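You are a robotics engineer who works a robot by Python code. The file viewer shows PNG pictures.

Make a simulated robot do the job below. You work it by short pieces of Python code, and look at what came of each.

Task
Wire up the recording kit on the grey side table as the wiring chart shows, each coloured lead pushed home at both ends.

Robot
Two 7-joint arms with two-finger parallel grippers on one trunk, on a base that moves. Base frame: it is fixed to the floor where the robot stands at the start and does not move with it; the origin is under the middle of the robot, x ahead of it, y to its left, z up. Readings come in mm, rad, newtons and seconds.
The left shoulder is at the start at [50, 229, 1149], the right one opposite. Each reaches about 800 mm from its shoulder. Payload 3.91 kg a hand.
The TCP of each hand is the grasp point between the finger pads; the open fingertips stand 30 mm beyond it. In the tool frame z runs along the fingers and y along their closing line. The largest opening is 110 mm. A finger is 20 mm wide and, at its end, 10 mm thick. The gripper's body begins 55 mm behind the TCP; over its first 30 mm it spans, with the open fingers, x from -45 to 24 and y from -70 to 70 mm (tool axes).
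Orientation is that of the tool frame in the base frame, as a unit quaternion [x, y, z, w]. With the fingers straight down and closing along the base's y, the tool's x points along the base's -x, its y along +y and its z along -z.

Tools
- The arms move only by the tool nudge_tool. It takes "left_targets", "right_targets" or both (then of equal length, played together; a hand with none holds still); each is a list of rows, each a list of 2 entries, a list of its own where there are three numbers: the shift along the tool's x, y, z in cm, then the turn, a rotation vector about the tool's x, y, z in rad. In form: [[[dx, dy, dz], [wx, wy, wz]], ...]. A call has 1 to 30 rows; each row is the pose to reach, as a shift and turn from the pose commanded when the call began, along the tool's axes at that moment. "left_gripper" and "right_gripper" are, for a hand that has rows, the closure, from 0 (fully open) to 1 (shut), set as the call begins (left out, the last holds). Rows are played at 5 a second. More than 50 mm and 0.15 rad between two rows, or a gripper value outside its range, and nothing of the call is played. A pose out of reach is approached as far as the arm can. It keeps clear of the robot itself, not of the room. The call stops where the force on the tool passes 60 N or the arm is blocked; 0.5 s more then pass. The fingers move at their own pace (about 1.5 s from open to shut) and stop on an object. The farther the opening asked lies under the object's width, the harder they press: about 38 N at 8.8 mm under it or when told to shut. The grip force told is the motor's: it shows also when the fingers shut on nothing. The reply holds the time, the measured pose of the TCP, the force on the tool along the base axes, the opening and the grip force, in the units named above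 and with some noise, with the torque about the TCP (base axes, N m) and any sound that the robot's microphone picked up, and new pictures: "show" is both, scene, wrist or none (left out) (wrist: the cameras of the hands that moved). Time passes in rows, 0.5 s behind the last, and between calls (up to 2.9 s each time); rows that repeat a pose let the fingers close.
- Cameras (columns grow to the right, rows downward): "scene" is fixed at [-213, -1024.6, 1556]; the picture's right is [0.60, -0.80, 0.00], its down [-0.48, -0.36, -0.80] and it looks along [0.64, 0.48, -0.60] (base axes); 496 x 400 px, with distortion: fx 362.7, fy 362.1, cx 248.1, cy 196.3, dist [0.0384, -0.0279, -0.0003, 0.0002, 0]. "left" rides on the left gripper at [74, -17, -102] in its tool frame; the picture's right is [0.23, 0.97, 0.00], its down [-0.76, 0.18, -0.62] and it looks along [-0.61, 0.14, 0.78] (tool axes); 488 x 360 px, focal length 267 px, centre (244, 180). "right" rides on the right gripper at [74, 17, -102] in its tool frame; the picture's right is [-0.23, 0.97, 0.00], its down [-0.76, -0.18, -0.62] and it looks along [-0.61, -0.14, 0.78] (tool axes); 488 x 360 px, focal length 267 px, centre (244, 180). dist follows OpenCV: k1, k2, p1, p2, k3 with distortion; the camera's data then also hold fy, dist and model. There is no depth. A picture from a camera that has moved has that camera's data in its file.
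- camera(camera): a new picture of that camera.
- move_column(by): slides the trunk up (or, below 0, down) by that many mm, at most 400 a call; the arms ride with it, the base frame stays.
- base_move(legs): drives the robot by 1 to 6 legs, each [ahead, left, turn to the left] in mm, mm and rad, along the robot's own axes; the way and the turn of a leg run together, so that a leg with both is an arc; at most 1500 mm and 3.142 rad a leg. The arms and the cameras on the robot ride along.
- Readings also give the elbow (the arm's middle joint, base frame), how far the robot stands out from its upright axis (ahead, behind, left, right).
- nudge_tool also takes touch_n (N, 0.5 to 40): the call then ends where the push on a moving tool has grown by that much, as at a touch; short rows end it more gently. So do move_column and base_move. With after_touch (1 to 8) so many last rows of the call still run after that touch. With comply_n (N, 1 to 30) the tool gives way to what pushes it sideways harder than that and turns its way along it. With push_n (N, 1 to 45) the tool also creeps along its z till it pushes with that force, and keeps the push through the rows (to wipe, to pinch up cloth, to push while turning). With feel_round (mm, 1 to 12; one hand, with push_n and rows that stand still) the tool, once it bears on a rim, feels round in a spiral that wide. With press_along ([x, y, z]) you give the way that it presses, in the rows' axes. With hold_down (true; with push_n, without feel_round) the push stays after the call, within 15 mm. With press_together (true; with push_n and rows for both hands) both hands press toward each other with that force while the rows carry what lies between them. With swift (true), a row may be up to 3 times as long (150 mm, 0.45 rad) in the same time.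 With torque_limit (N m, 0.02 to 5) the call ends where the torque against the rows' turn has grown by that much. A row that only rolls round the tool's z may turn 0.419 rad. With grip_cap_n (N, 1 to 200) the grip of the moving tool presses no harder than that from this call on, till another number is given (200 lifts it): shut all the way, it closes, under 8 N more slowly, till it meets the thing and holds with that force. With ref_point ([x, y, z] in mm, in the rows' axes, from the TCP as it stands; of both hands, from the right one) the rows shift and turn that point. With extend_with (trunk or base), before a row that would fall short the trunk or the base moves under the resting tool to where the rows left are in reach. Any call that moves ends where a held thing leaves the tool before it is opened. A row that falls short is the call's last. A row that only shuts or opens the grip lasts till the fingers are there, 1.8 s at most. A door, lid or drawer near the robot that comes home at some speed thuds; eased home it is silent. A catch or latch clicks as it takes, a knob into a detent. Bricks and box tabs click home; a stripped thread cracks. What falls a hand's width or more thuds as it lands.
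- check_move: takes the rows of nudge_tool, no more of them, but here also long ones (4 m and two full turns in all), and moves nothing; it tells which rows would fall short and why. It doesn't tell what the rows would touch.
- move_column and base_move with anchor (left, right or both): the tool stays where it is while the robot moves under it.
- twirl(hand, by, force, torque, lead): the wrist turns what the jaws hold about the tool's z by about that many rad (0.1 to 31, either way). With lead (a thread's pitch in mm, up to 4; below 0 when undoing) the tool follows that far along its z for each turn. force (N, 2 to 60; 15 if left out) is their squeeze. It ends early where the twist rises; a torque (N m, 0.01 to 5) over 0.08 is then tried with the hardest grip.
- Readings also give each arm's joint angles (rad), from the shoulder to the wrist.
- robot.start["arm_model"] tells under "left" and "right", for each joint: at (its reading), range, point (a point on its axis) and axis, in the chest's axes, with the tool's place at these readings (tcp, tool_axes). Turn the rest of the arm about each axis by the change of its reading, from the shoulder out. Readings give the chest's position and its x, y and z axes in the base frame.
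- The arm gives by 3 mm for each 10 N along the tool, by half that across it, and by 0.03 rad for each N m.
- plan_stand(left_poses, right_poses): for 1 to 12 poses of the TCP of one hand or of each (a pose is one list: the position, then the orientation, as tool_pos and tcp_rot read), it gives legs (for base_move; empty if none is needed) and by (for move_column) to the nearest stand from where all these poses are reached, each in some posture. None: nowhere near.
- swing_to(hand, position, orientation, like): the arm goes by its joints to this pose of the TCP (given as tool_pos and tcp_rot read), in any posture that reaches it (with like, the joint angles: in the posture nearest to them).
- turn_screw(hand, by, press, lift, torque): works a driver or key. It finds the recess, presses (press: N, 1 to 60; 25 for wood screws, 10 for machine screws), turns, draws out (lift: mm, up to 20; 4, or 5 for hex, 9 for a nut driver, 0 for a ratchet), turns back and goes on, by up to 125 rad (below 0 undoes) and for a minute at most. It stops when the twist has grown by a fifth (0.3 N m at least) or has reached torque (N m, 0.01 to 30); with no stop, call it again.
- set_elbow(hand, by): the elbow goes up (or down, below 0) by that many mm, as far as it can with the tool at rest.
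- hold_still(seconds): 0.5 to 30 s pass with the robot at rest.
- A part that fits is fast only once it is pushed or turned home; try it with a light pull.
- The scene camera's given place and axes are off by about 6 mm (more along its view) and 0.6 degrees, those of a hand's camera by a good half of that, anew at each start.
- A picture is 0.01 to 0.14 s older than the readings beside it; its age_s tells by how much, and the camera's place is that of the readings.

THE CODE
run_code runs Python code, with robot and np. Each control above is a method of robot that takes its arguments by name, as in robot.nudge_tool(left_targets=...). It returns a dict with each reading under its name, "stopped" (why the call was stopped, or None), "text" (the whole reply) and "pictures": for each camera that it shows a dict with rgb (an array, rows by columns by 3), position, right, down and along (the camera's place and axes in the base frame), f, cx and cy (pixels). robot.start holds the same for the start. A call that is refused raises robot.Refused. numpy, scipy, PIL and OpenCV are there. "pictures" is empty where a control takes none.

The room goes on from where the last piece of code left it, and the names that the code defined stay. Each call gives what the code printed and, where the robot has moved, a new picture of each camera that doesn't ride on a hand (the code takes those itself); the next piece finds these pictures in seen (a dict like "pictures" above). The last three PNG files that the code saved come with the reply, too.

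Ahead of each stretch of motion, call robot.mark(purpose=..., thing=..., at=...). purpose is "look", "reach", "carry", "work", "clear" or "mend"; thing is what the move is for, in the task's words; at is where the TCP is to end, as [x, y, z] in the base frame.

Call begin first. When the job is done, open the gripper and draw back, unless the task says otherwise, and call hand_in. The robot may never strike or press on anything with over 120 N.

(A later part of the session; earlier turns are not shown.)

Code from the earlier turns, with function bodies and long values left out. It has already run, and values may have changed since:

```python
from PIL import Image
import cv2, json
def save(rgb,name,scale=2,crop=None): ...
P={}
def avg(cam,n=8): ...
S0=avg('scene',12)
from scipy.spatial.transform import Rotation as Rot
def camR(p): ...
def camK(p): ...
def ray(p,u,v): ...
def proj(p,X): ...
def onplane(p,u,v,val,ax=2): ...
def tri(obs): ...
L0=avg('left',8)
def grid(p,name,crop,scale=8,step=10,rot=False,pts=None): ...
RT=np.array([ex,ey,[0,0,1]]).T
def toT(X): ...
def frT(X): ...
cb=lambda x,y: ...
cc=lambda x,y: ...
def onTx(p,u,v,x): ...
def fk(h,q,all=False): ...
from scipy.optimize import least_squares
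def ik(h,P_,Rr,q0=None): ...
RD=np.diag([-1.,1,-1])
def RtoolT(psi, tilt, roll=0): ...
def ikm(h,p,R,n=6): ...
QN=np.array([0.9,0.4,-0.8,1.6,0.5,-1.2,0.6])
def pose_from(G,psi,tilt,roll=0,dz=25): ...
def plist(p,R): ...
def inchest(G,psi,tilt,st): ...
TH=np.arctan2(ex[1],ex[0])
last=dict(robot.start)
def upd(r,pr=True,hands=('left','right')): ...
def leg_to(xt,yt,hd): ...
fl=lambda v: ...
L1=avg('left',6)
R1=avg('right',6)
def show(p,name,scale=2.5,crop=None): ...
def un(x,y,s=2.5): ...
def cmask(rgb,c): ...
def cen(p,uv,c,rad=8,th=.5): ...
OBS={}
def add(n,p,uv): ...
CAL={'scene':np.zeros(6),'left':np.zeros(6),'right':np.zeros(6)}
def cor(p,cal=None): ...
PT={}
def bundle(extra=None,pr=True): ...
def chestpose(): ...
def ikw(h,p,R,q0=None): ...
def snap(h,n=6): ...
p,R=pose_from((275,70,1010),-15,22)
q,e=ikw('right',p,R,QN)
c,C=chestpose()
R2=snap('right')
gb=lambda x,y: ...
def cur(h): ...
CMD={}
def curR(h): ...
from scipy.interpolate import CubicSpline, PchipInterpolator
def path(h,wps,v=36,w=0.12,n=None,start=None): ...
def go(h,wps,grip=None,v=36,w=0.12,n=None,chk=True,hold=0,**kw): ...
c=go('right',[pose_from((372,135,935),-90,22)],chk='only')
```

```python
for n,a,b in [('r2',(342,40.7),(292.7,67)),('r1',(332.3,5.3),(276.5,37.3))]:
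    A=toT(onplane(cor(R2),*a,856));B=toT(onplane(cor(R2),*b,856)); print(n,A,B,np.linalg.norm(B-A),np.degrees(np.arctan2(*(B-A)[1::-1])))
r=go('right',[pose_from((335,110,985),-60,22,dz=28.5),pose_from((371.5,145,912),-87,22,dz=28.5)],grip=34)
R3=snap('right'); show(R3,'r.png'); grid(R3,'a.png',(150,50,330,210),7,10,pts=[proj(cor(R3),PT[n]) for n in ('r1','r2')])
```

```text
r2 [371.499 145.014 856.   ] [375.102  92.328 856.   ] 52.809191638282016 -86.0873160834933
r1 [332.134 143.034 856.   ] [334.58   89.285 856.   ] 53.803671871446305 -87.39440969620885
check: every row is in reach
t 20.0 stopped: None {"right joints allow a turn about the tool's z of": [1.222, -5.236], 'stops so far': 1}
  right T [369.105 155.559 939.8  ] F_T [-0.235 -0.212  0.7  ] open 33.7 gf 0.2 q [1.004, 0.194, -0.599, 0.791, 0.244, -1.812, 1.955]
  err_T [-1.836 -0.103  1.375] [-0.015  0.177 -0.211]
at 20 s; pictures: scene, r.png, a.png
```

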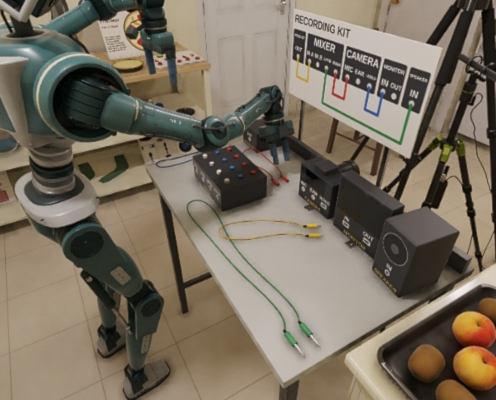

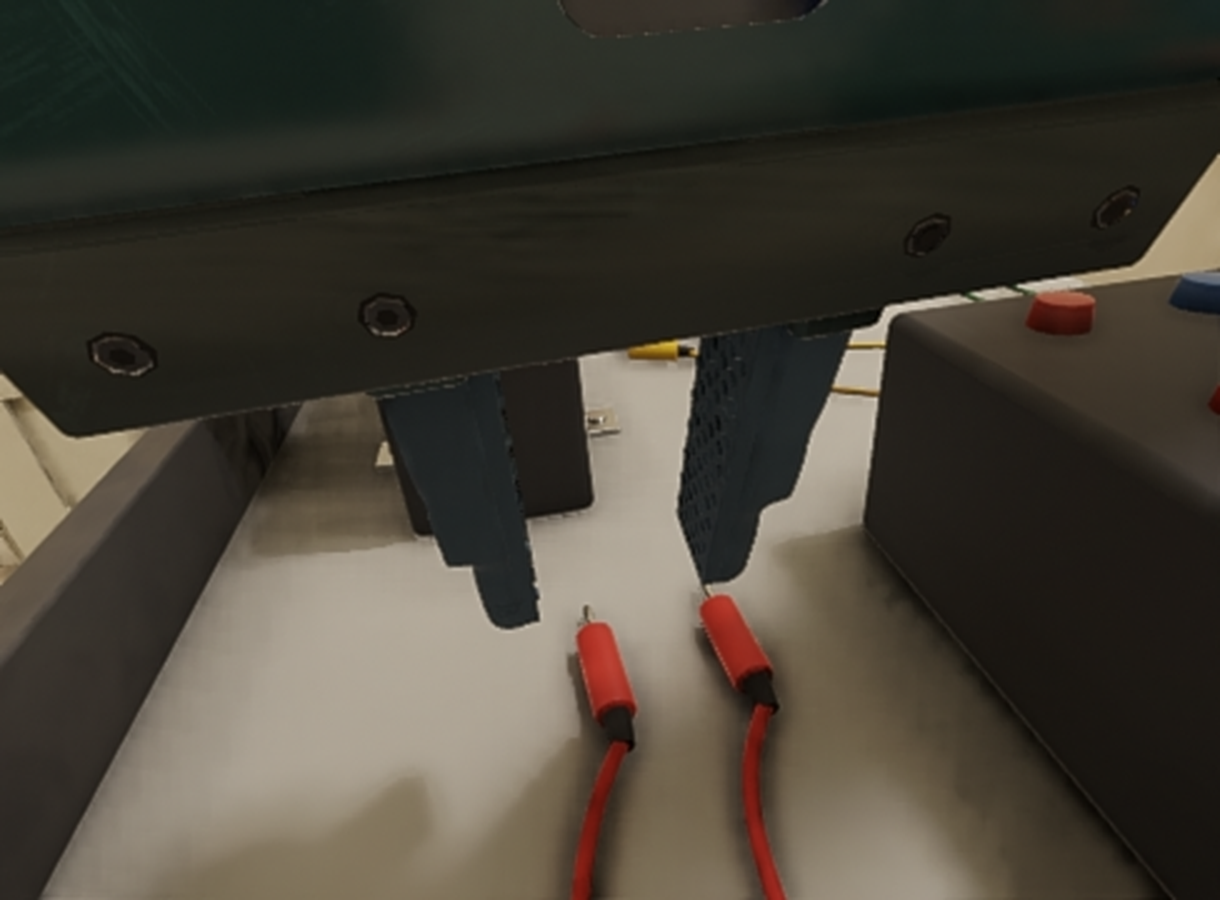

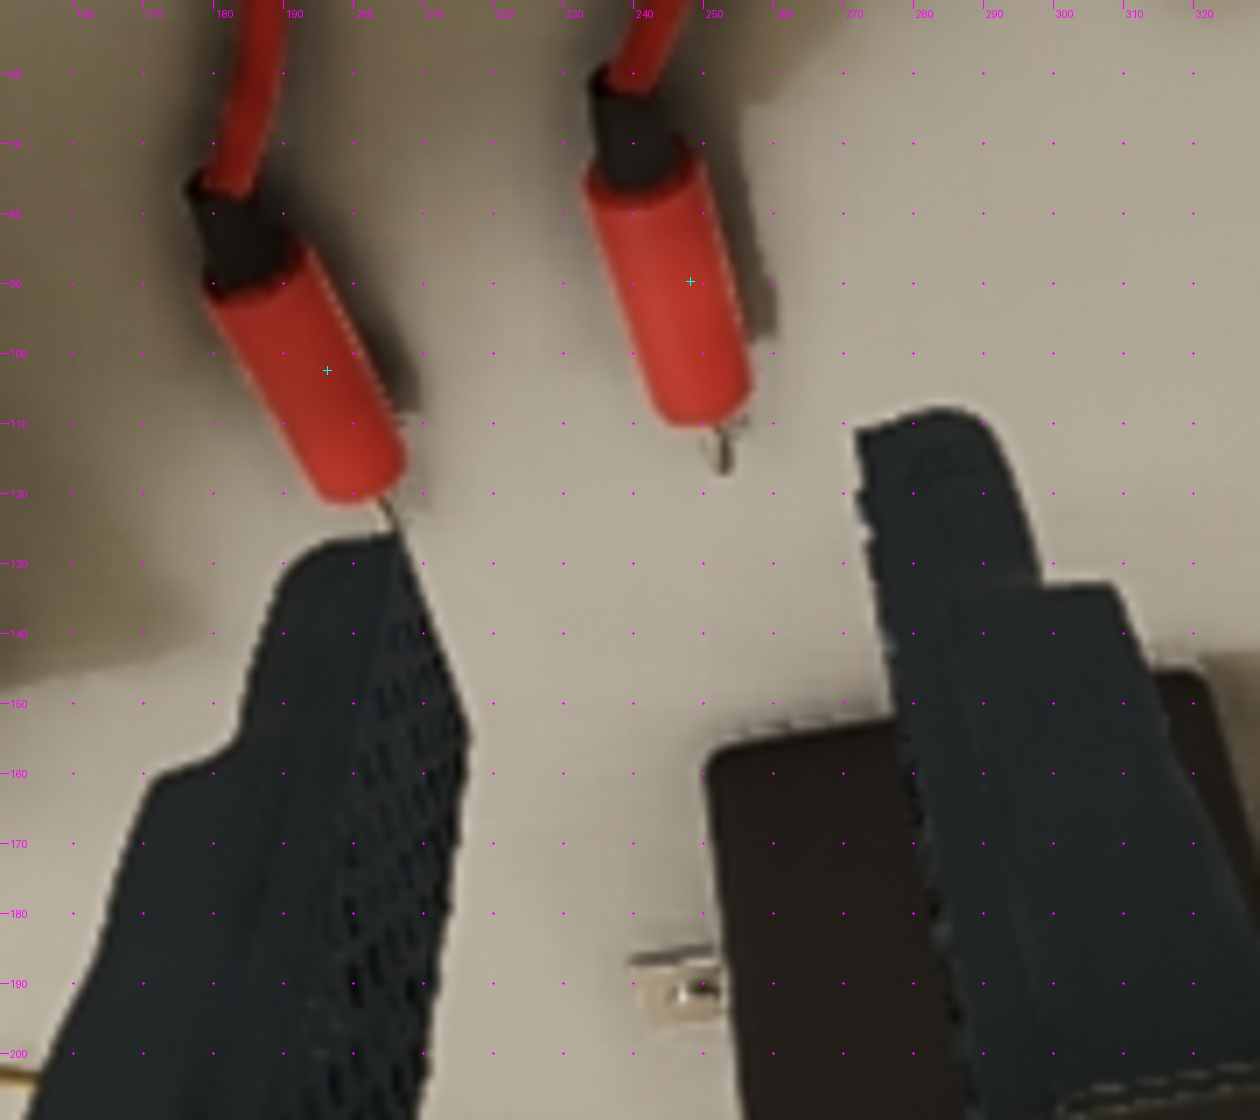

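```python
def toolcam(h):
    s=1 if h=='right' else -1; p=P[h]; R=RD
    return {'position':np.array([74.,17*s,-102]),'right':R.T@p['right'],'down':R.T@p['down'],'along':R.T@p['along'],'f':p['f'],'cx':p['cx'],'cy':p['cy'],'cam':h}
TC={h:toolcam(h) for h in ('left','right')}
p,R=cur('right'); print(R.T@(R3['position']-p),R.T@camR(R3),camR(TC['right']))
def fpts(op): return np.array([[10,-op/2,30],[-10,-op/2,30],[10,op/2,30],[-10,op/2,30]])
print(proj(TC['right'],fpts(33.7)),proj(cor(TC['right']),fpts(33.7)))
print(proj(TC['right'],fpts(109.8)),proj(cor(TC['right']),fpts(109.8)))
def multi(name,items,scale=10,step=5):
    ims=[]
    for p,crop,pts in items:
        grid(p,'/tmp/_t.bmp',crop,scale,step,pts=pts); ims.append(Image.open('/tmp/_t.bmp').copy())
    W=sum(i.width for i in ims)+6*len(ims);H=max(i.height for i in ims); o=Image.new('RGB',(W,H),'white'); x=0
    for i in ims: o.paste(i,(x,0)); x+=i.width+6
    o.save(name)
pp=proj(cor(TC['right']),fpts(109.8))
multi('a.png',[(R1,(120,125,175,185),pp),(R1,(330,80,385,140),pp)],12)
pp=proj(cor(TC['left']),fpts(109.9))
multi('b.png',[(L0,(105,90,160,150),pp),(L1,(305,130,360,190),pp)],12)
```

```text
[  72.308   16.577 -102.083] [[-0.227 -0.763 -0.606]
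 [ 0.974 -0.177 -0.142]
 [ 0.001 -0.622  0.783]] [[-0.227 -0.762 -0.607]
 [ 0.974 -0.177 -0.141]
 [ 0.    -0.623  0.782]]
[[210.53  130.109]
 [220.701 159.494]
 [271.049 117.208]
 [276.774 148.516]] [[210.157 123.769]
 [220.749 154.392]
 [272.73  110.178]
 [278.546 142.916]]
[[146.754 143.705]
 [161.299 171.124]
 [344.454 101.559]
 [344.404 135.275]] [[144.489 138.032]
 [159.742 166.506]
 [348.966  93.62 ]
 [348.524 129.022]]
at 20 s; pictures: a.png, b.png
```

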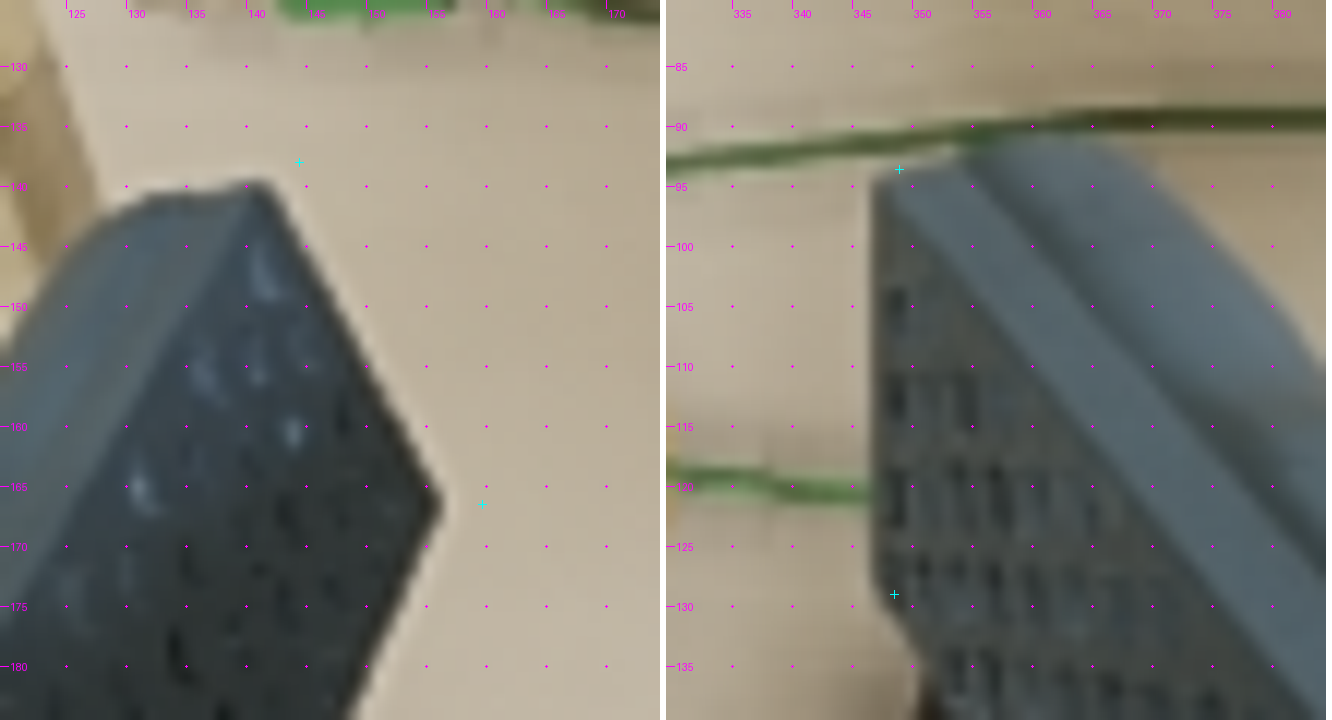

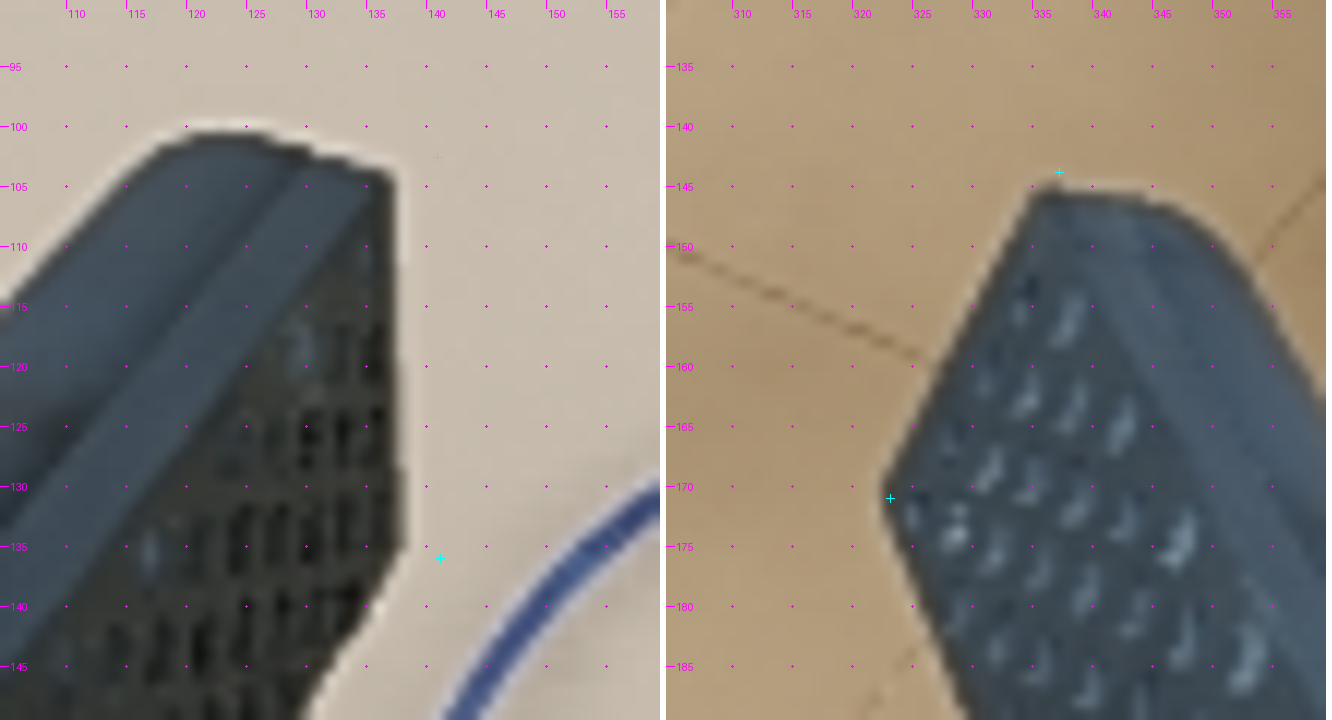

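```python
FO={'right':[(109.8,0,(141.4,139.3)),(109.8,1,(156.6,166.5)),(109.8,2,(346.4,94.3)),(109.8,3,(346.5,128.3)),(33.7,0,(206.8,125.3)),(33.7,1,(217,154.3)),(33.7,2,(271.3,111))],
    'left':[(109.9,0,(137.3,104)),(109.9,1,(138.2,135.6)),(109.9,2,(335.2,144.9)),(109.9,3,(322.2,170.7))]}
def toolpose(p):
    h=p['cam']; R=camR(p)@camR(TC[h]).T; return p['position']-R@TC[h]['position'],R
def cur(h): return toolpose(snap(h,1))
def extra(cal,Pn):
    res=[]
    for h in FO:
        for op,i,uv in FO[h]:
            X=fpts(op)[i]*[.96,1,1]; res+=list((proj(cor(TC[h],cal),X)-uv)/0.7)
    zs=np.array([Pn[n][2] for n in ('MIC','EAR','VID','MON','MOUT','INA','SPK','recv')]); res+=list((zs-zs.mean())/0.7)
    return np.array(res)
from scipy.spatial import ConvexHull
def cyl_poly(p,c,d,a,b,r0,r1=None):
    r1=r0 if r1 is None else r1
    e1=np.cross(d,[0.1,0.13,1]);e1/=np.linalg.norm(e1);e2=np.cross(d,e1); t=np.linspace(0,2*np.pi,32,endpoint=False)[:,None]
    ring=np.cos(t)*e1+np.sin(t)*e2
    return proj(p,np.r_[c+d*a+ring*r0,c+d*b+ring*r1])
def sdist(uv,pts):
    eq=ConvexHull(uv).equations; return (pts@eq[:,:2].T+eq[:,2]).max(-1)
def dirv(yaw,pitch): return np.array([np.cos(yaw)*np.cos(pitch),np.sin(yaw)*np.cos(pitch),np.sin(pitch)])
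def edgepts(p,color,uv0,rad,th=.5):
    from scipy import ndimage
    m=cmask(p['rgb'],color); u0,v0=int(uv0[0])-rad,max(0,int(uv0[1])-rad); sub=m[v0:v0+2*rad,u0:u0+2*rad]
    z=cv2.resize(sub,None,fx=6,fy=6,interpolation=cv2.INTER_CUBIC)
    lv=np.percentile(z[z>0.5*z.max()],30); bg=np.percentile(z,20); b=(z>bg+(lv-bg)*th).astype(np.uint8)
    cs,_=cv2.findContours(b,cv2.RETR_EXTERNAL,cv2.CHAIN_APPROX_NONE)
    c=max(cs,key=lambda c:cv2.pointPolygonTest(c,((uv0[0]-u0)*6,(uv0[1]-v0)*6),True))[::3,0]
    return (c+.5)/6-.5+[u0,v0]
def fitplug(views,color,c0,yaw0,L=None,rad=None,pitch=0,th=.4):
    E=[]
    for p in views:
        q=cor(p); e=edgepts(p,color,proj(q,c0),45,th); E.append((q,e))
    x=np.r_[c0,yaw0,L or 30,rad or 6]
    for it in range(3):
        EE=[]
        for q,e in E:
            rel=cyl_poly(q,x[:3],dirv(x[3],pitch),-x[4]/2-10,-x[4]/2,3,4); EE.append((q,e[sdist(rel,e)>1.5]))
        def f(x):
            return np.concatenate([sdist(cyl_poly(q,x[:3],dirv(x[3],pitch),-x[4]/2,x[4]/2,x[5]),e) for q,e in EE]+[[(x[4]-L)*30 if L else 0,(x[5]-rad)*30 if rad else 0],(x[:3]-c0)*.02])
        s=least_squares(f,x,loss='soft_l1',f_scale=.3); x=s.x
    print('plug',toT(x[:3]),'yaw',round(np.degrees(x[3]-TH),2),'L,r',x[4:],'rms',np.sqrt(np.mean(s.fun**2)).round(2)); return x
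for n in ('r1','r2'):
    OBS[n]=OBS[n][:2]
    for p in (R2,R3):
        x=fitplug([p],'red',PT[n],TH-np.radians(87),L=30); add(n,p,proj(cor(p),x[:3]))
add('k43',R3,cen(R3,un(1062,312),'red',16)); add('mixBRb',R3,un(863,530))
bundle(extra)
for n in ('r1','r2'): x=fitplug([R2,R3],'red',PT[n],TH-np.radians(87))
print(extra(CAL,PT))
```

```text
plug [337.5   117.818 849.447] yaw -86.66 L,r [30.     6.084] rms 0.24
plug [325.924 102.365 838.299] yaw -86.72 L,r [30.     7.064] rms 0.43
plug [378.147 120.163 849.014] yaw -87.4 L,r [30.     6.327] rms 0.25
plug [370.359 110.554 844.279] yaw -86.66 L,r [30.     6.611] rms 0.39
scene [-0.593  2.158 -2.693 -1.771 -9.582  0.994] +- [2.7 3.2 2.3 2.7 2.4 2.5]
left [ 3.32  -0.556 -0.587 -0.754 -1.589  3.231] +- [0.3 0.4 0.5 1.9 1.2 1.4]
right [ 1.344  0.92   5.495 -8.474 -1.658  1.841] +- [0.3 0.3 0.4 1.3 1.  1.4]
FR [  -9.6 -446.8  845.5] [1.  1.2 1.7] [0.2, 0.6, 0.3]
FL [-16.8 449.6 839.7] [1.7 0.7 3.2] [0.7, 0.2]
g1 [  49.  -382.7  857.6] [1.1 1.1 1.6] [0.0, 0.3, 0.4]
g2 [  89.1 -380.9  857.4] [1.1 1.1 1.6] [0.0, 0.3, 0.4]
y1 [ 307.4 -118.1  852.8] [0.6 1.3 1.6] [1.2, 0.8, 0.6]
y2 [ 288.6 -151.7  854.8] [0.6 1.  1.1] [0.4, 0.8, 0.1]
r1 [333.6 119.  856.7] [0.4 0.4 0.5] [0.4, 0.3, 0.2, 0.0]
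r2 [372.7 121.4 856.7] [0.3 0.4 0.6] [0.3, 0.2, 0.2, 0.1]
recv [381.4 382.9 887.5] [1.6 1.  1. ] [0.3, 0.1]
SPK [ 335.3 -368.   887.6] [1.5 1.2 1. ] [0.3, 0.2]
INA [113.5 271.1 887.4] [0.7 0.5 0.8] [0.2, 0.1, 0.3]
k11 [147.1 270.3 938. ] [0.9 0.8 1.8] [0.1, 0.0]
k21 [146.2 214.4 939.1] [0.7 0.9 1.7] [0.1, 0.1]
k31 [145.5 158.4 939.2] [0.7 1.  1.5] [0.2, 0.1]
k22 [190.7 214.5 936.3] [0.9 0.9 1.7] [0.3, 0.1]
k32 [190.3 158.6 937. ] [0.8 1.  1.5] [0.1, 0.1]
k42 [190.4 102.5 937.1] [0.7 0.7 1. ] [0.1, 0.1, 0.2]
k33 [236.1 157.4 936.8] [0.9 1.  1.5] [0.2, 0.1]
k43 [235.4 101.7 937.2] [0.6 0.4 0.4] [0.1, 0.1, 0.1, 0.0]
mixFLb [115.9 300.7 850.7] [0.8 0.6 1.2] [0.2, 0.6, 0.5]
mixFLt [115.8 298.8 930.7] [0.7 0.6 1.3] [0.3, 0.0, 0.2]
mixBRb [268.2  73.  851.1] [0.9 0.7 0.8] [0.2, 0.5, 0.2]
spkFL [ 343.3 -320.6  848.8] [2.2 1.2 2.4] [0.1, 0.1]
spkFR [ 331.4 -416.7  851.2] [2.  1.3 2.4] [0.3, 0.4]
monFL [ 368.1 -138.   850.3] [0.7 1.1 1.2] [0.3, 0.3, 0.1]
camFR [ 367.6 -113.9  850.8] [0.7 1.1 1.3] [0.6, 0.2, 0.3]
recvFL [380.9 434.2 845.6] [2.5 1.1 2.7] [0.0, 0.0]
MIC [364.8   8.4 887.6] [0.7 0.8 0.9] [0.0, 0.1]
EAR [365.2 -41.6 887.6] [0.7 1.  0.9] [0.0, 0.1]
VID [365.5 -90.6 887.4] [0.7 1.1 0.9] [0.1, 0.2]
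MON [ 366.8 -186.5  887.5] [0.7 1.2 0.9] [0.0, 0.0]
MOUT [ 367.5 -266.5  887.8] [0.7 1.1 0.9] [0.1, 0.2, 0.6]
camFL [367.4  31.1 849.5] [1.1 1.  1.6] [0.0, 0.1]
plug [333.657 119.085 856.793] yaw -86.85 L,r [28.231  6.01 ] rms 0.45
plug [372.727 121.434 856.68 ] yaw -86.82 L,r [28.4    6.066] rms 0.4
[-0.129 -0.152 -0.389  0.205  0.211  0.211 -0.244  0.481  0.592 -0.679  1.015  0.093 -1.828  0.189  0.557 -0.742  0.121  0.015  0.03  -0.042 -0.634  0.507
  0.062  0.029 -0.261 -0.056  0.381 -0.145  0.116 -0.126]
at 20 s; pictures: none, as the robot has not moved
```

```python
def grasp_pose(cT,psi,tilt,back=3,roll=0,dz=28.3):
    G=np.array(cT)-back*dirv(np.radians(psi),0); return pose_from(G,psi,tilt,roll,dz)
tg=grasp_pose((372.7,121.4,856.7),-86.8,22)
r=go('right',[tg],grip=28,v=15,touch_n=4)
R4=snap('right'); show(R4,'r.png'); grid(R4,'a.png',(180,70,310,200),8,10,pts=[proj(cor(R4),PT[n]) for n in ('r1','r2')])
```

```text
check: every row is in reach
t 23.0 stopped: None {"right joints allow a turn about the tool's z of": [1.222, -5.061], 'stops so far': 1}
  right T [372.821 136.116 881.5  ] F_T [0.44  0.739 1.6  ] open 27.4 gf 0.1 q [0.974, 0.175, -0.602, 0.618, 0.22, -1.616, 1.929]
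  err_T [ 2.235  1.95  -1.922] [-0.16  -0.172  0.443]
at 23 s; pictures: scene, r.png, a.png
```

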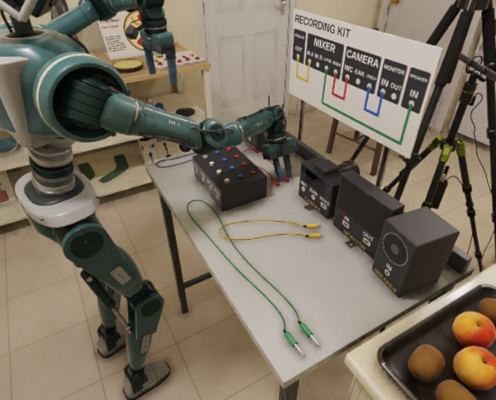

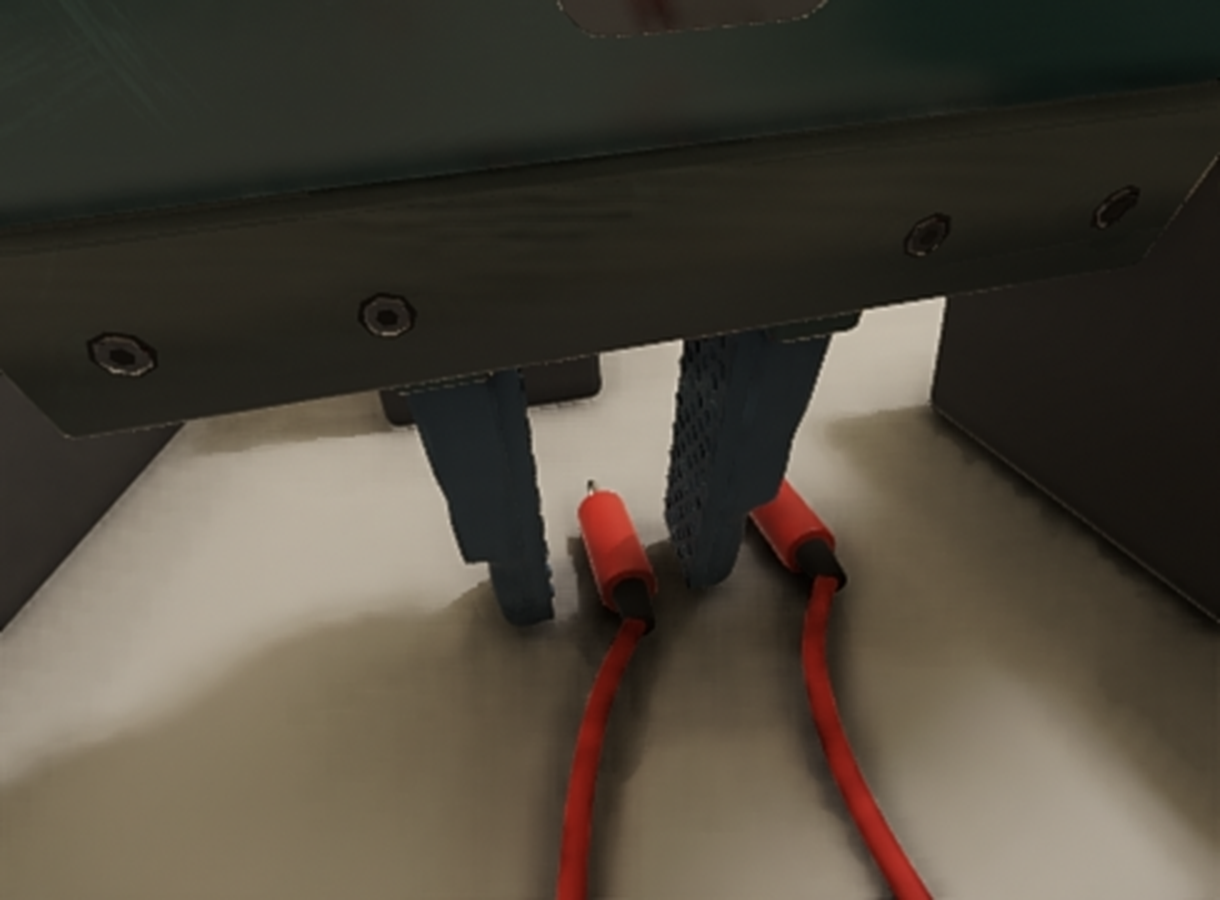

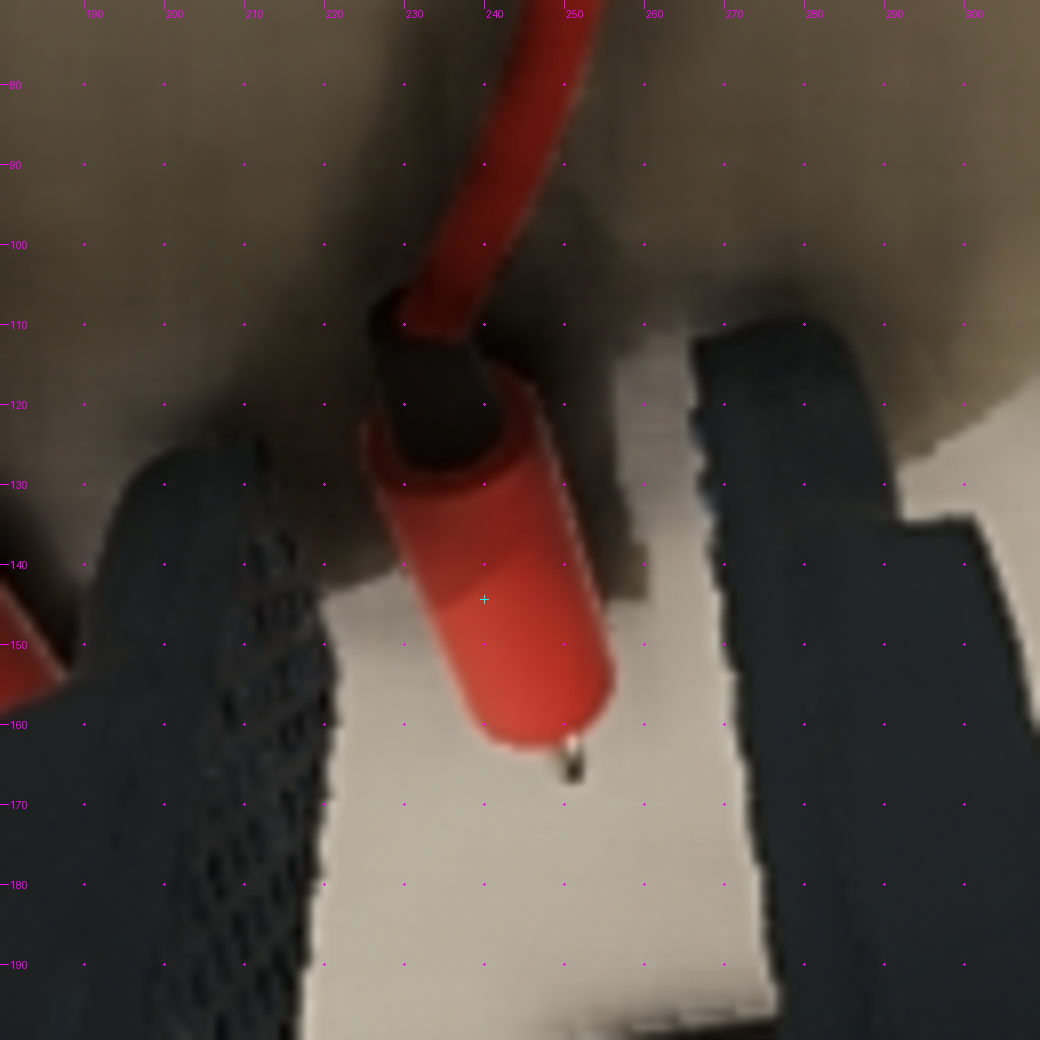

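```python
p,R=toolpose(R4); print(toT(p),toT(last['right_tool_pos']),toT(tg[0]),np.degrees(Rot.from_matrix(curR('right')@R.T).as_rotvec()@RT))
for i in range(3):
    r=robot.camera(camera='right'); print(r['text'],r['taken'],r['pictures']['right']['position'])
c,C=chestpose(); pp,RR=fk('right',last['right_joint angles']); print(toT(C@pp+c),c)
print(toT(toolpose(R3)[0]),toT(toolpose(R2)[0]),toT(toolpose(R1)[0]),toT(toolpose(L1)[0]),toT(cur('left')[0]),toT(last['left_tool_pos']))
x=fitplug([R2,R3,R4],'red',PT['r2'],TH-np.radians(87))
x=fitplug([R3,R4],'red',PT['r2'],TH-np.radians(87))
```

```text
[374.176 136.93  881.017] [372.821 136.116 881.5  ] [371.941 134.98  882.939] [-0.071 -0.05  -0.033]
taken  [ 736.7 -390.8  947.6]
taken  [ 736.7 -390.8  947.6]
taken  [ 736.7 -390.8  947.6]
[373.763 136.467 882.367] [ 152.6  -81.8 1260.3]
[368.709 154.063 940.425] [ 266.77    72.431 1031.765] [-109.077 -174.456 1294.425] [  69.868  365.787 1211.945] [  69.756  365.83  1212.056] [  69.059  365.16  1212.2  ]
plug [373.789 122.31  855.092] yaw -88.13 L,r [30.414  6.054] rms 1.29
plug [372.153 104.17  840.139] yaw -86.49 L,r [33.841  6.894] rms 1.02
at 23 s; pictures: none, as the robot has not moved
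```

```python
def meas(h):
    p,R=toolpose(snap(h,1)); p2=np.array(last[h+'_tool_pos']); R2_=curR(h)
    return (p+p2)/2,Rot.from_matrix([R,R2_]).mean().as_matrix()
def blend(a,b,w): return a[0]*(1-w)+b[0]*w,Rot.from_matrix([a[1],b[1]]).mean(weights=[1-w,w]).as_matrix()
CMD['right']=blend(tg,meas('right'),.7); CMD['left']=meas('left')
def cur(h): return CMD[h]
def rawrows(h,rows,wt=.35,**kw):
    p0,R0_=CMD[h]
    r=upd(robot.nudge_tool(**{h+'_targets':rows},**kw),hands=(h,))
    tg=(p0+R0_@np.array(rows[-1][0])*10,R0_@Rot.from_rotvec(rows[-1][1]).as_matrix()); m=meas(h)
    print('  meas_T',toT(m[0]),'err_T',(m[0]-tg[0])@RT,np.degrees(Rot.from_matrix(m[1]@tg[1].T).as_rotvec()@RT))
    CMD[h]=m if (r['stopped'] or 'push_n' in kw or np.linalg.norm(m[0]-tg[0])>8) else blend(tg,m,wt)
    return r
def go(h,wps,grip=None,v=36,w=0.12,n=None,chk=True,hold=0,**kw):
    rows=path(h,wps,v,w,n); rows=rows+[rows[-1]]*hold
    if chk:
        c=robot.check_move(**{h+'_targets':rows})
        if chk=='only' or 'every row is in reach' not in c['text']: print('CHECK (no move):',c['text']); return c
    if grip is not None: kw[h+'_gripper']=float(np.clip(1-grip/110,0,1))
    return rawrows(h,rows,**kw)
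Z=[[0,0,0],[0,0,0]]
r=rawrows('right',[Z],right_gripper=1.0)
R5=snap('right'); grid(R5,'a.png',(200,90,290,190),11,10)
```

```text
t 23.7 stopped: None {'left_mean force': [0.11, -0.23, 0.27], 'right_mean force': [-0.4, 0.64, 2.7], "right joints allow a turn about the tool's z of": [1.222, -5.061], 'stops so far': 1}
  right T [371.801 137.197 882.2  ] F_T [-0.069  0.407  3.2  ] open 10.1 gf 38.0 q [0.97, 0.176, -0.602, 0.625, 0.222, -1.62, 1.929]
  meas_T [372.565 136.826 882.451] err_T [-0.467  0.765  0.688] [0.031 0.043 0.125]
at 24 s; pictures: scene, a.png
```

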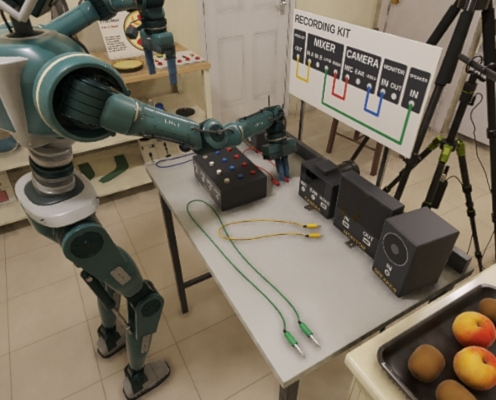

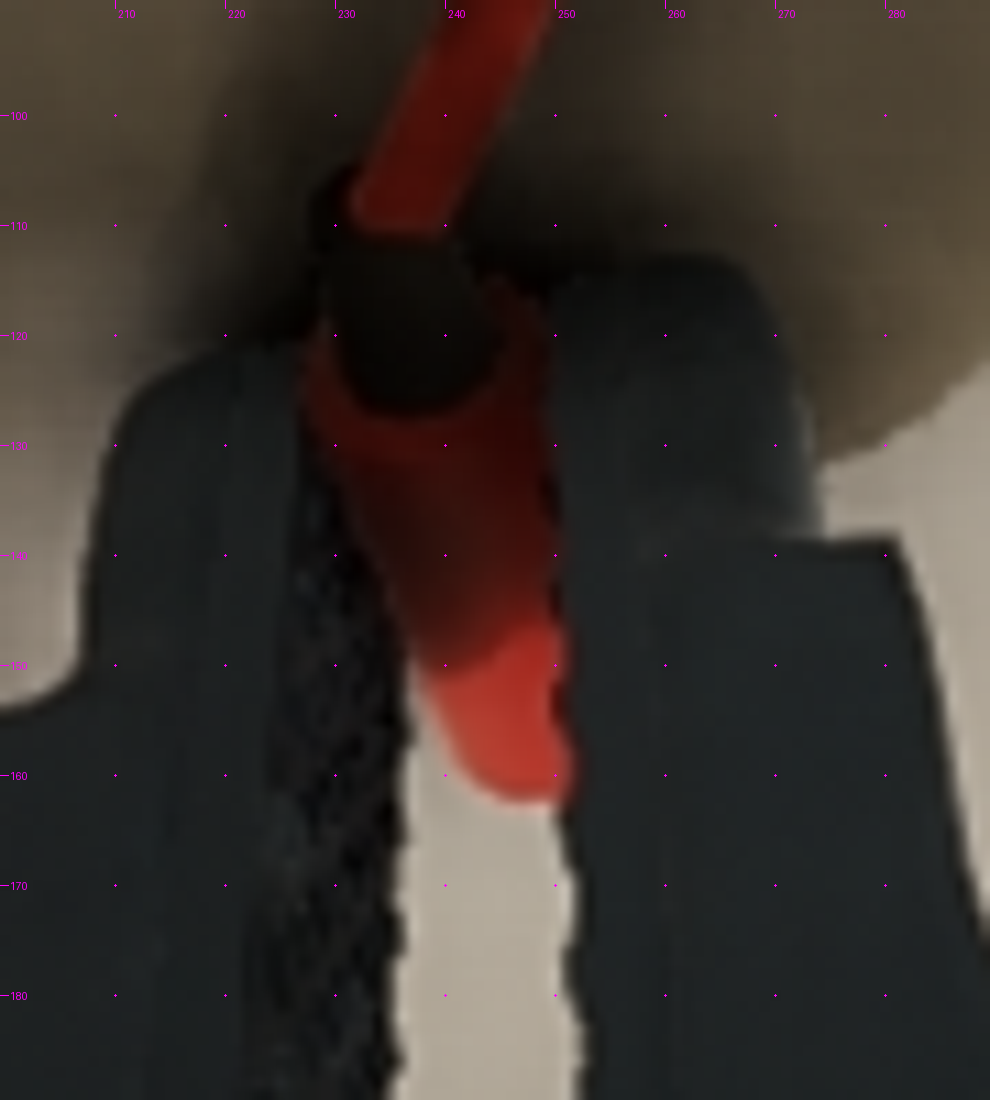

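```python
HP={}
def setheld(h,cW,tilt,L,rad,pin,pose=None):
    p,R=pose or meas(h); c=R.T@(cW-p); print('plug centre in tool',c); c[1]=0
    t=np.radians(tilt); HP[h]=dict(c=c,d=np.array([-np.cos(t),0,np.sin(t)]),tilt=tilt,L=L,r=rad,pin=pin)
def tipT(h): H=HP[h]; return H['c']+H['d']*(H['L']/2+H['pin'])
def heldpts(h,n=16):
    H=HP[h]; q=cor(TC[h]); return np.r_[cyl_poly(q,H['c'],H['d'],-H['L']/2,H['L']/2,H['r'])[::2],[proj(q,tipT(h))]]
def tip_pose(h,ST,psi,gap=0,dy=0,dz=0,roll=0):
    R=RtoolT(psi,HP[h]['tilt'],roll); Rz=Rot.from_euler('z',psi,degrees=True).as_matrix()
    t=np.array(ST)+Rz@[-gap,dy,dz]; return frT(t-R@tipT(h)),RT@R
def tipnow(h,pose=None):
    p,R=pose or meas(h); return toT(p+R@tipT(h))
setheld('right',PT['r2'],22,28.3,6,14,CMD['right'])
grid(R5,'a.png',(200,90,290,190),11,10,pts=heldpts('right'))
S=toT(PT['MIC']); tg=tip_pose('right',S,0.5,14,7,0)
robot.mark(purpose='carry',thing='red lead plug to camera MIC',at=fl(tip_pose('right',S,0.5,2)[0]))
p,R=CMD['right']
r=go('right',[(p+[0,0,25],R),pose_from((335,75,915),-45,22,dz=28.3),tg],v=25)
R6=snap('right'); show(R6,'r.png'); grid(R6,'b.png',(130,90,300,230),7,10,pts=np.r_[heldpts('right'),[proj(cor(R6),PT[n]) for n in ('MIC','EAR','VID')]])
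```

```text
plug centre in tool [-4.293 -1.115 29.095]
Traceback (most recent call last):
  File "code22", line 19, in <module>
    r=go('right',[(p+[0,0,25],R),pose_from((335,75,915),-45,22,dz=28.3),tg],v=25)
  File "code21", line 21, in go
    return rawrows(h,rows,**kw)
  File "code21", line 10, in rawrows
    r=upd(robot.nudge_tool(**{h+'_targets':rows},**kw),hands=(h,))
          ~~~~~~~~~~~~~~~~^^^^^^^^^^^^^^^^^^^^^^^^^^^^
Refused: row 6 steps farther than a row can; nothing moved
at 24 s; pictures: scene, a.png
```

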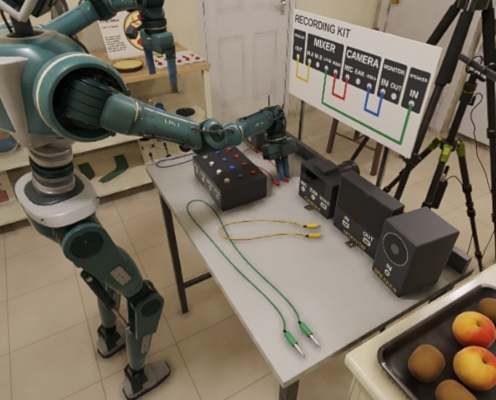

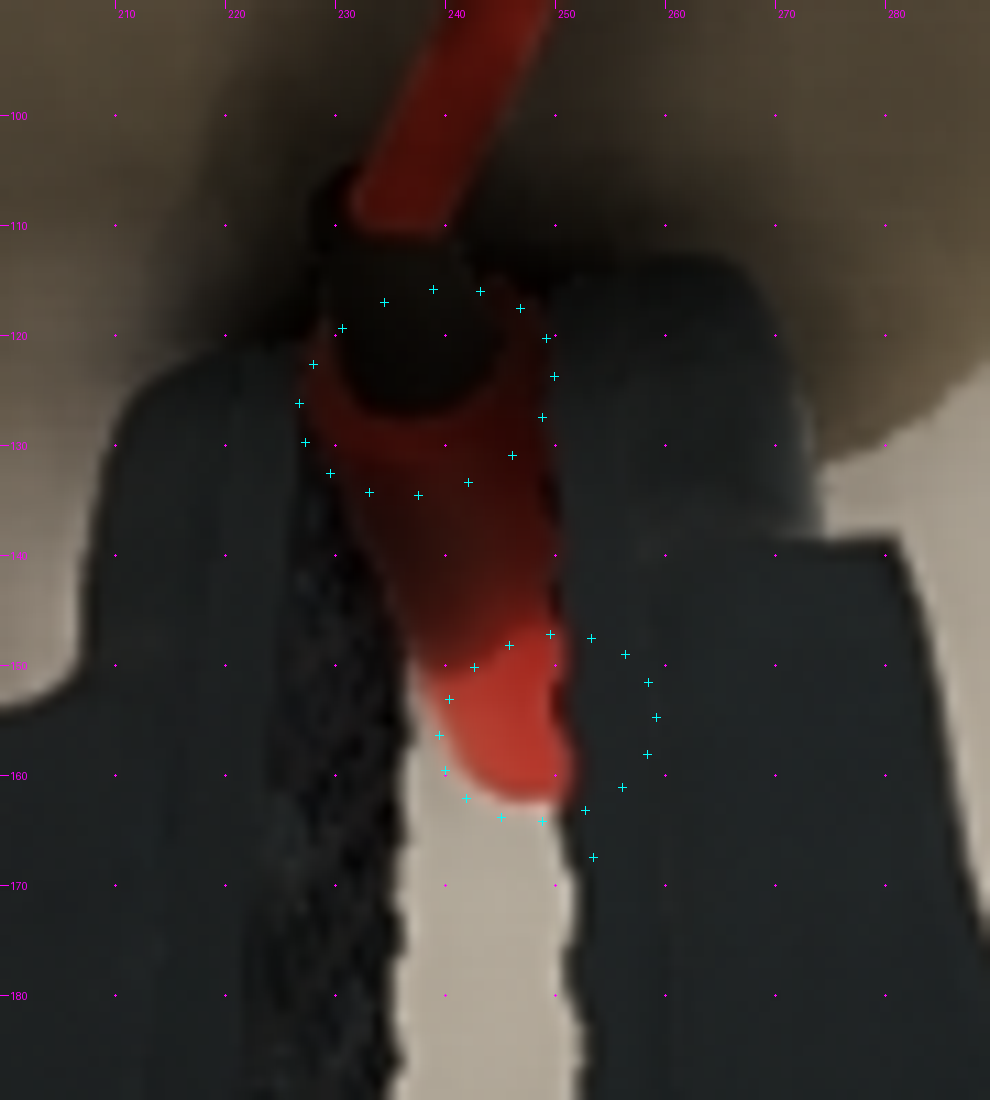

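```python
_path=path
def rows_ok(rows):
    A=np.array([Z]+rows); dp=np.linalg.norm(np.diff(A[:,0],axis=0),axis=1).max(); Rr=Rot.from_rotvec(A[:,1]); dw=(Rr[:-1].inv()*Rr[1:]).magnitude().max()
    return dp<4.8 and dw<0.145 and np.linalg.norm(np.diff(A[:,1],axis=0),axis=1).max()<0.148
def path(h,wps,v=36,w=0.12,n=None,start=None):
    rows=_path(h,wps,v,w,n,start)
    while not rows_ok(rows) and len(rows)<30: rows=_path(h,wps,v,w,len(rows)+1,start)
    return rows
def upv(h): t=np.radians(HP[h]['tilt']); return np.array([-np.sin(t),0,-np.cos(t)])
H=HP['right']; H['c']=H['c']-1.5*H['d']-0.25*upv('right')
tg=tip_pose('right',S,0.5,14,7,0); p,R=CMD['right']
r=go('right',[(p+[0,0,25],R),pose_from((335,75,915),-50,22,dz=28.3),tg],v=25)
R6=snap('right'); show(R6,'r.png'); grid(R6,'b.png',(130,90,300,230),7,10,pts=np.r_[heldpts('right'),[proj(cor(R6),PT[n]) for n in ('MIC','EAR','VID')]]); print(tipnow('right'))
```

```text
t 27.4 stopped: None {"right joints allow a turn about the tool's z of": [3.665, -3.84], 'stops so far': 1}
  right T [308.632  16.498 913.9  ] F_T [-0.366 -0.161 -0.1  ] open 10.1 gf 37.3 q [0.475, 0.96, -0.586, 1.613, 0.82, -1.248, 0.616]
  meas_T [309.707  15.95  913.312] err_T [0.543 1.074 0.106] [ 0.286 -0.077 -0.085]
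[351.27   16.379 887.752]
at 27 s; pictures: scene, r.png, b.png
```

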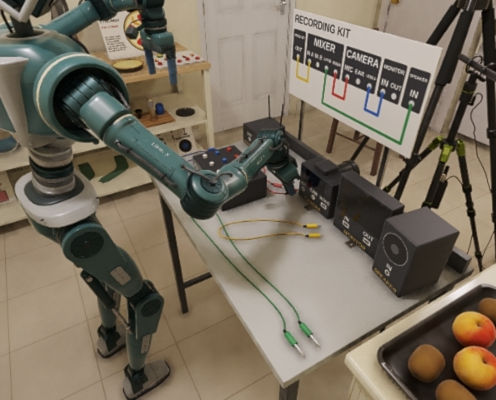

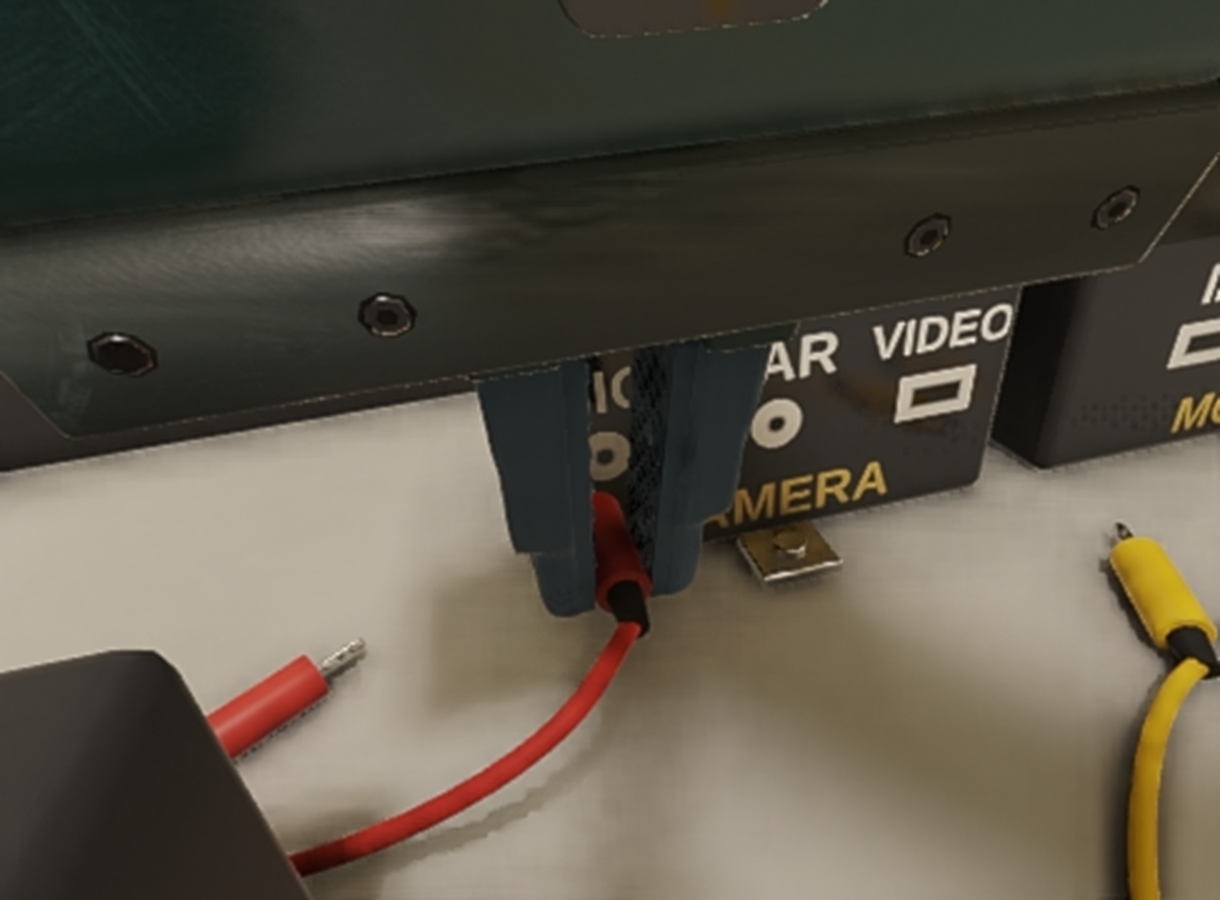

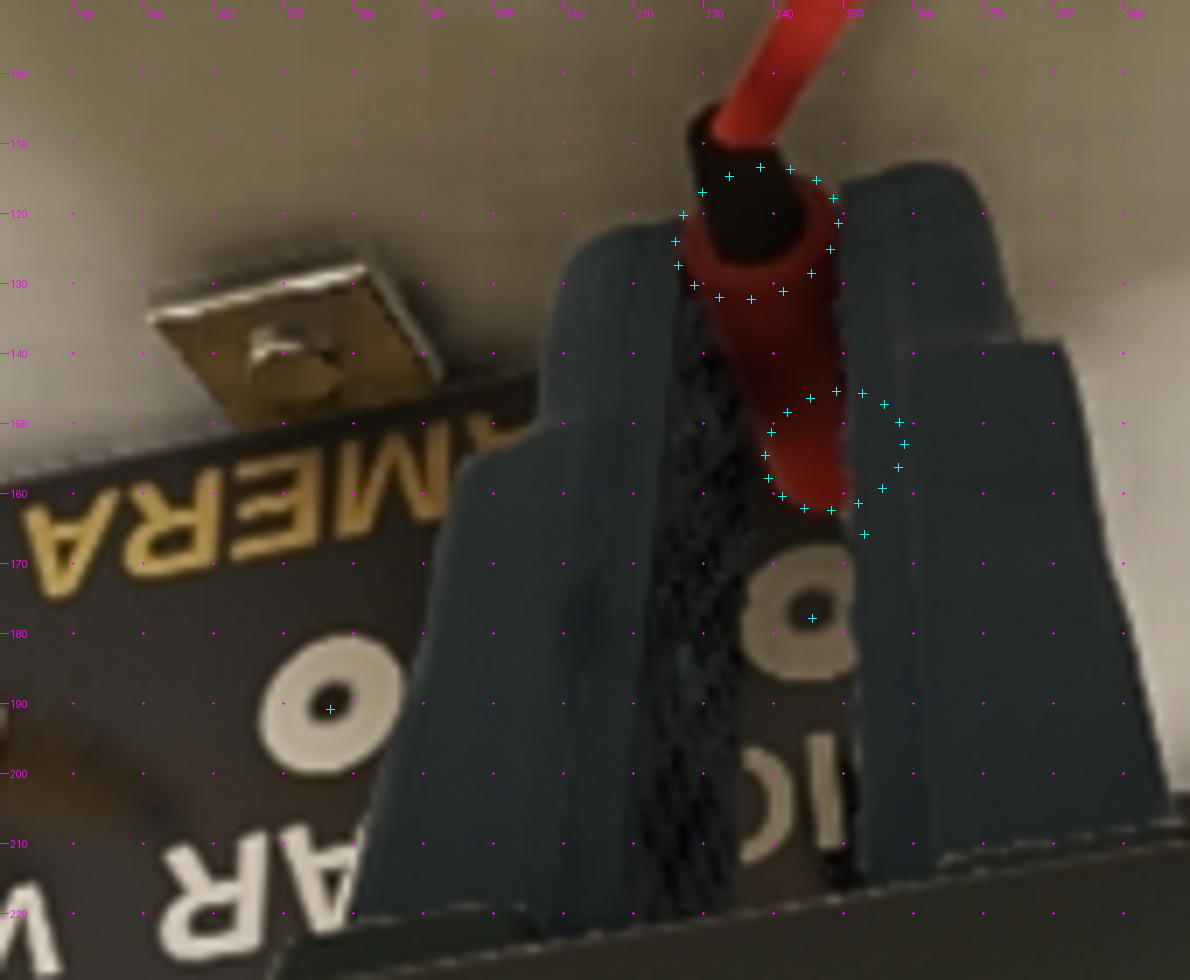

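```python
def sock_cmd(p,uv,XW):
    h=p['cam']; o,d=ray(cor(p),*uv); X=o+d*((XW-o)@d); tp,tR=toolpose(p); loc=tR.T@(X-tp)
    S=toT(CMD[h][0]+CMD[h][1]@loc); print('socket',S,'model',toT(XW),'tip',tipnow(h,CMD[h])); return S
for n,uv in [('MIC',(245.3,176.9)),('EAR',(176.9,189.9)),('VID',un(935,393.5))]: add(n,R6,uv)
S=sock_cmd(R6,(245.3,176.9),PT['MIC'])
def rel_rows(h,poses):
    p0,R0_=CMD[h]
    return [[[float(a) for a in R0_.T@(p-p0)/10],[float(a) for a in Rot.from_matrix(R0_.T@R).as_rotvec()]] for p,R in poses]
def state(h,S,psi):
    Rz=Rot.from_euler('z',psi,degrees=True).as_matrix()
    print('  tip rel socket',(tipnow(h)-S)@Rz,'F',np.array(last[h+'_force'])@RT@Rz,'M',np.array(last[h+'_ft_torque'])@RT@Rz)
def feed(h,S,psi,to=-5,touch=4,step=2.0):
    Rz=Rot.from_euler('z',psi,degrees=True).as_matrix(); g,dy,dz=(tipnow(h,CMD[h])-S)@Rz; g=-g
    ps=[]
    if g>6:
        n=int(max(2,np.ceil(np.linalg.norm([g-5,dy,dz])/4)))
        for i in range(1,n+1): a=i/n; b=(1-a)**1.5; ps.append(tip_pose(h,S,psi,g+(5-g)*a,dy*b,dz*b))
        g=5
    for gg in np.linspace(g,to,int(np.ceil((g-to)/step))+1)[1:]: ps.append(tip_pose(h,S,psi,gg))
    r=rawrows(h,rel_rows(h,ps),wt=0,touch_n=touch); state(h,S,psi); return r
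robot.mark(purpose='work',thing='push red plug home in camera MIC',at=fl(tip_pose('right',S,0.5,-14)[0]))
r=feed('right',S,0.5,-5)
R7=snap('right'); grid(R7,'b.png',(130,90,300,230),7,10,pts=np.r_[heldpts('right'),[proj(cor(R7),PT[n]) for n in ('MIC','EAR','VID')]])
```

```text
socket [362.98    8.124 887.535] model [364.753   8.361 887.588] tip [350.894  15.638 887.646]
t 29.3 stopped: stopped in row 7 (right hand): the force on the tool changed by as much as was asked; the commanded pose now lies on the row's line, as far along as the tool got {"right joints allow a turn about the tool's z of": [4.363, -3.665], 'stops so far': 1, 'stopped in row 7 (right hand)': "the force on the tool changed by as much as was asked; the commanded pose now lies on the row's line, as far along as the tool got"}
  right T [319.825   7.646 911.8  ] F_T [-1.094  0.503  0.3  ] open 10.1 gf 38.2 q [0.497, 0.948, -0.586, 1.557, 0.831, -1.237, 0.574]
  meas_T [319.657   7.906 911.732] err_T [-6.796  0.1   -1.421] [ 0.214  0.036 -0.185]
  tip rel socket [-1.81   0.121 -1.446] F [-1.09   0.513  0.3  ] M [-0.025  0.033  0.   ]
at 29 s; pictures: scene, b.png
```

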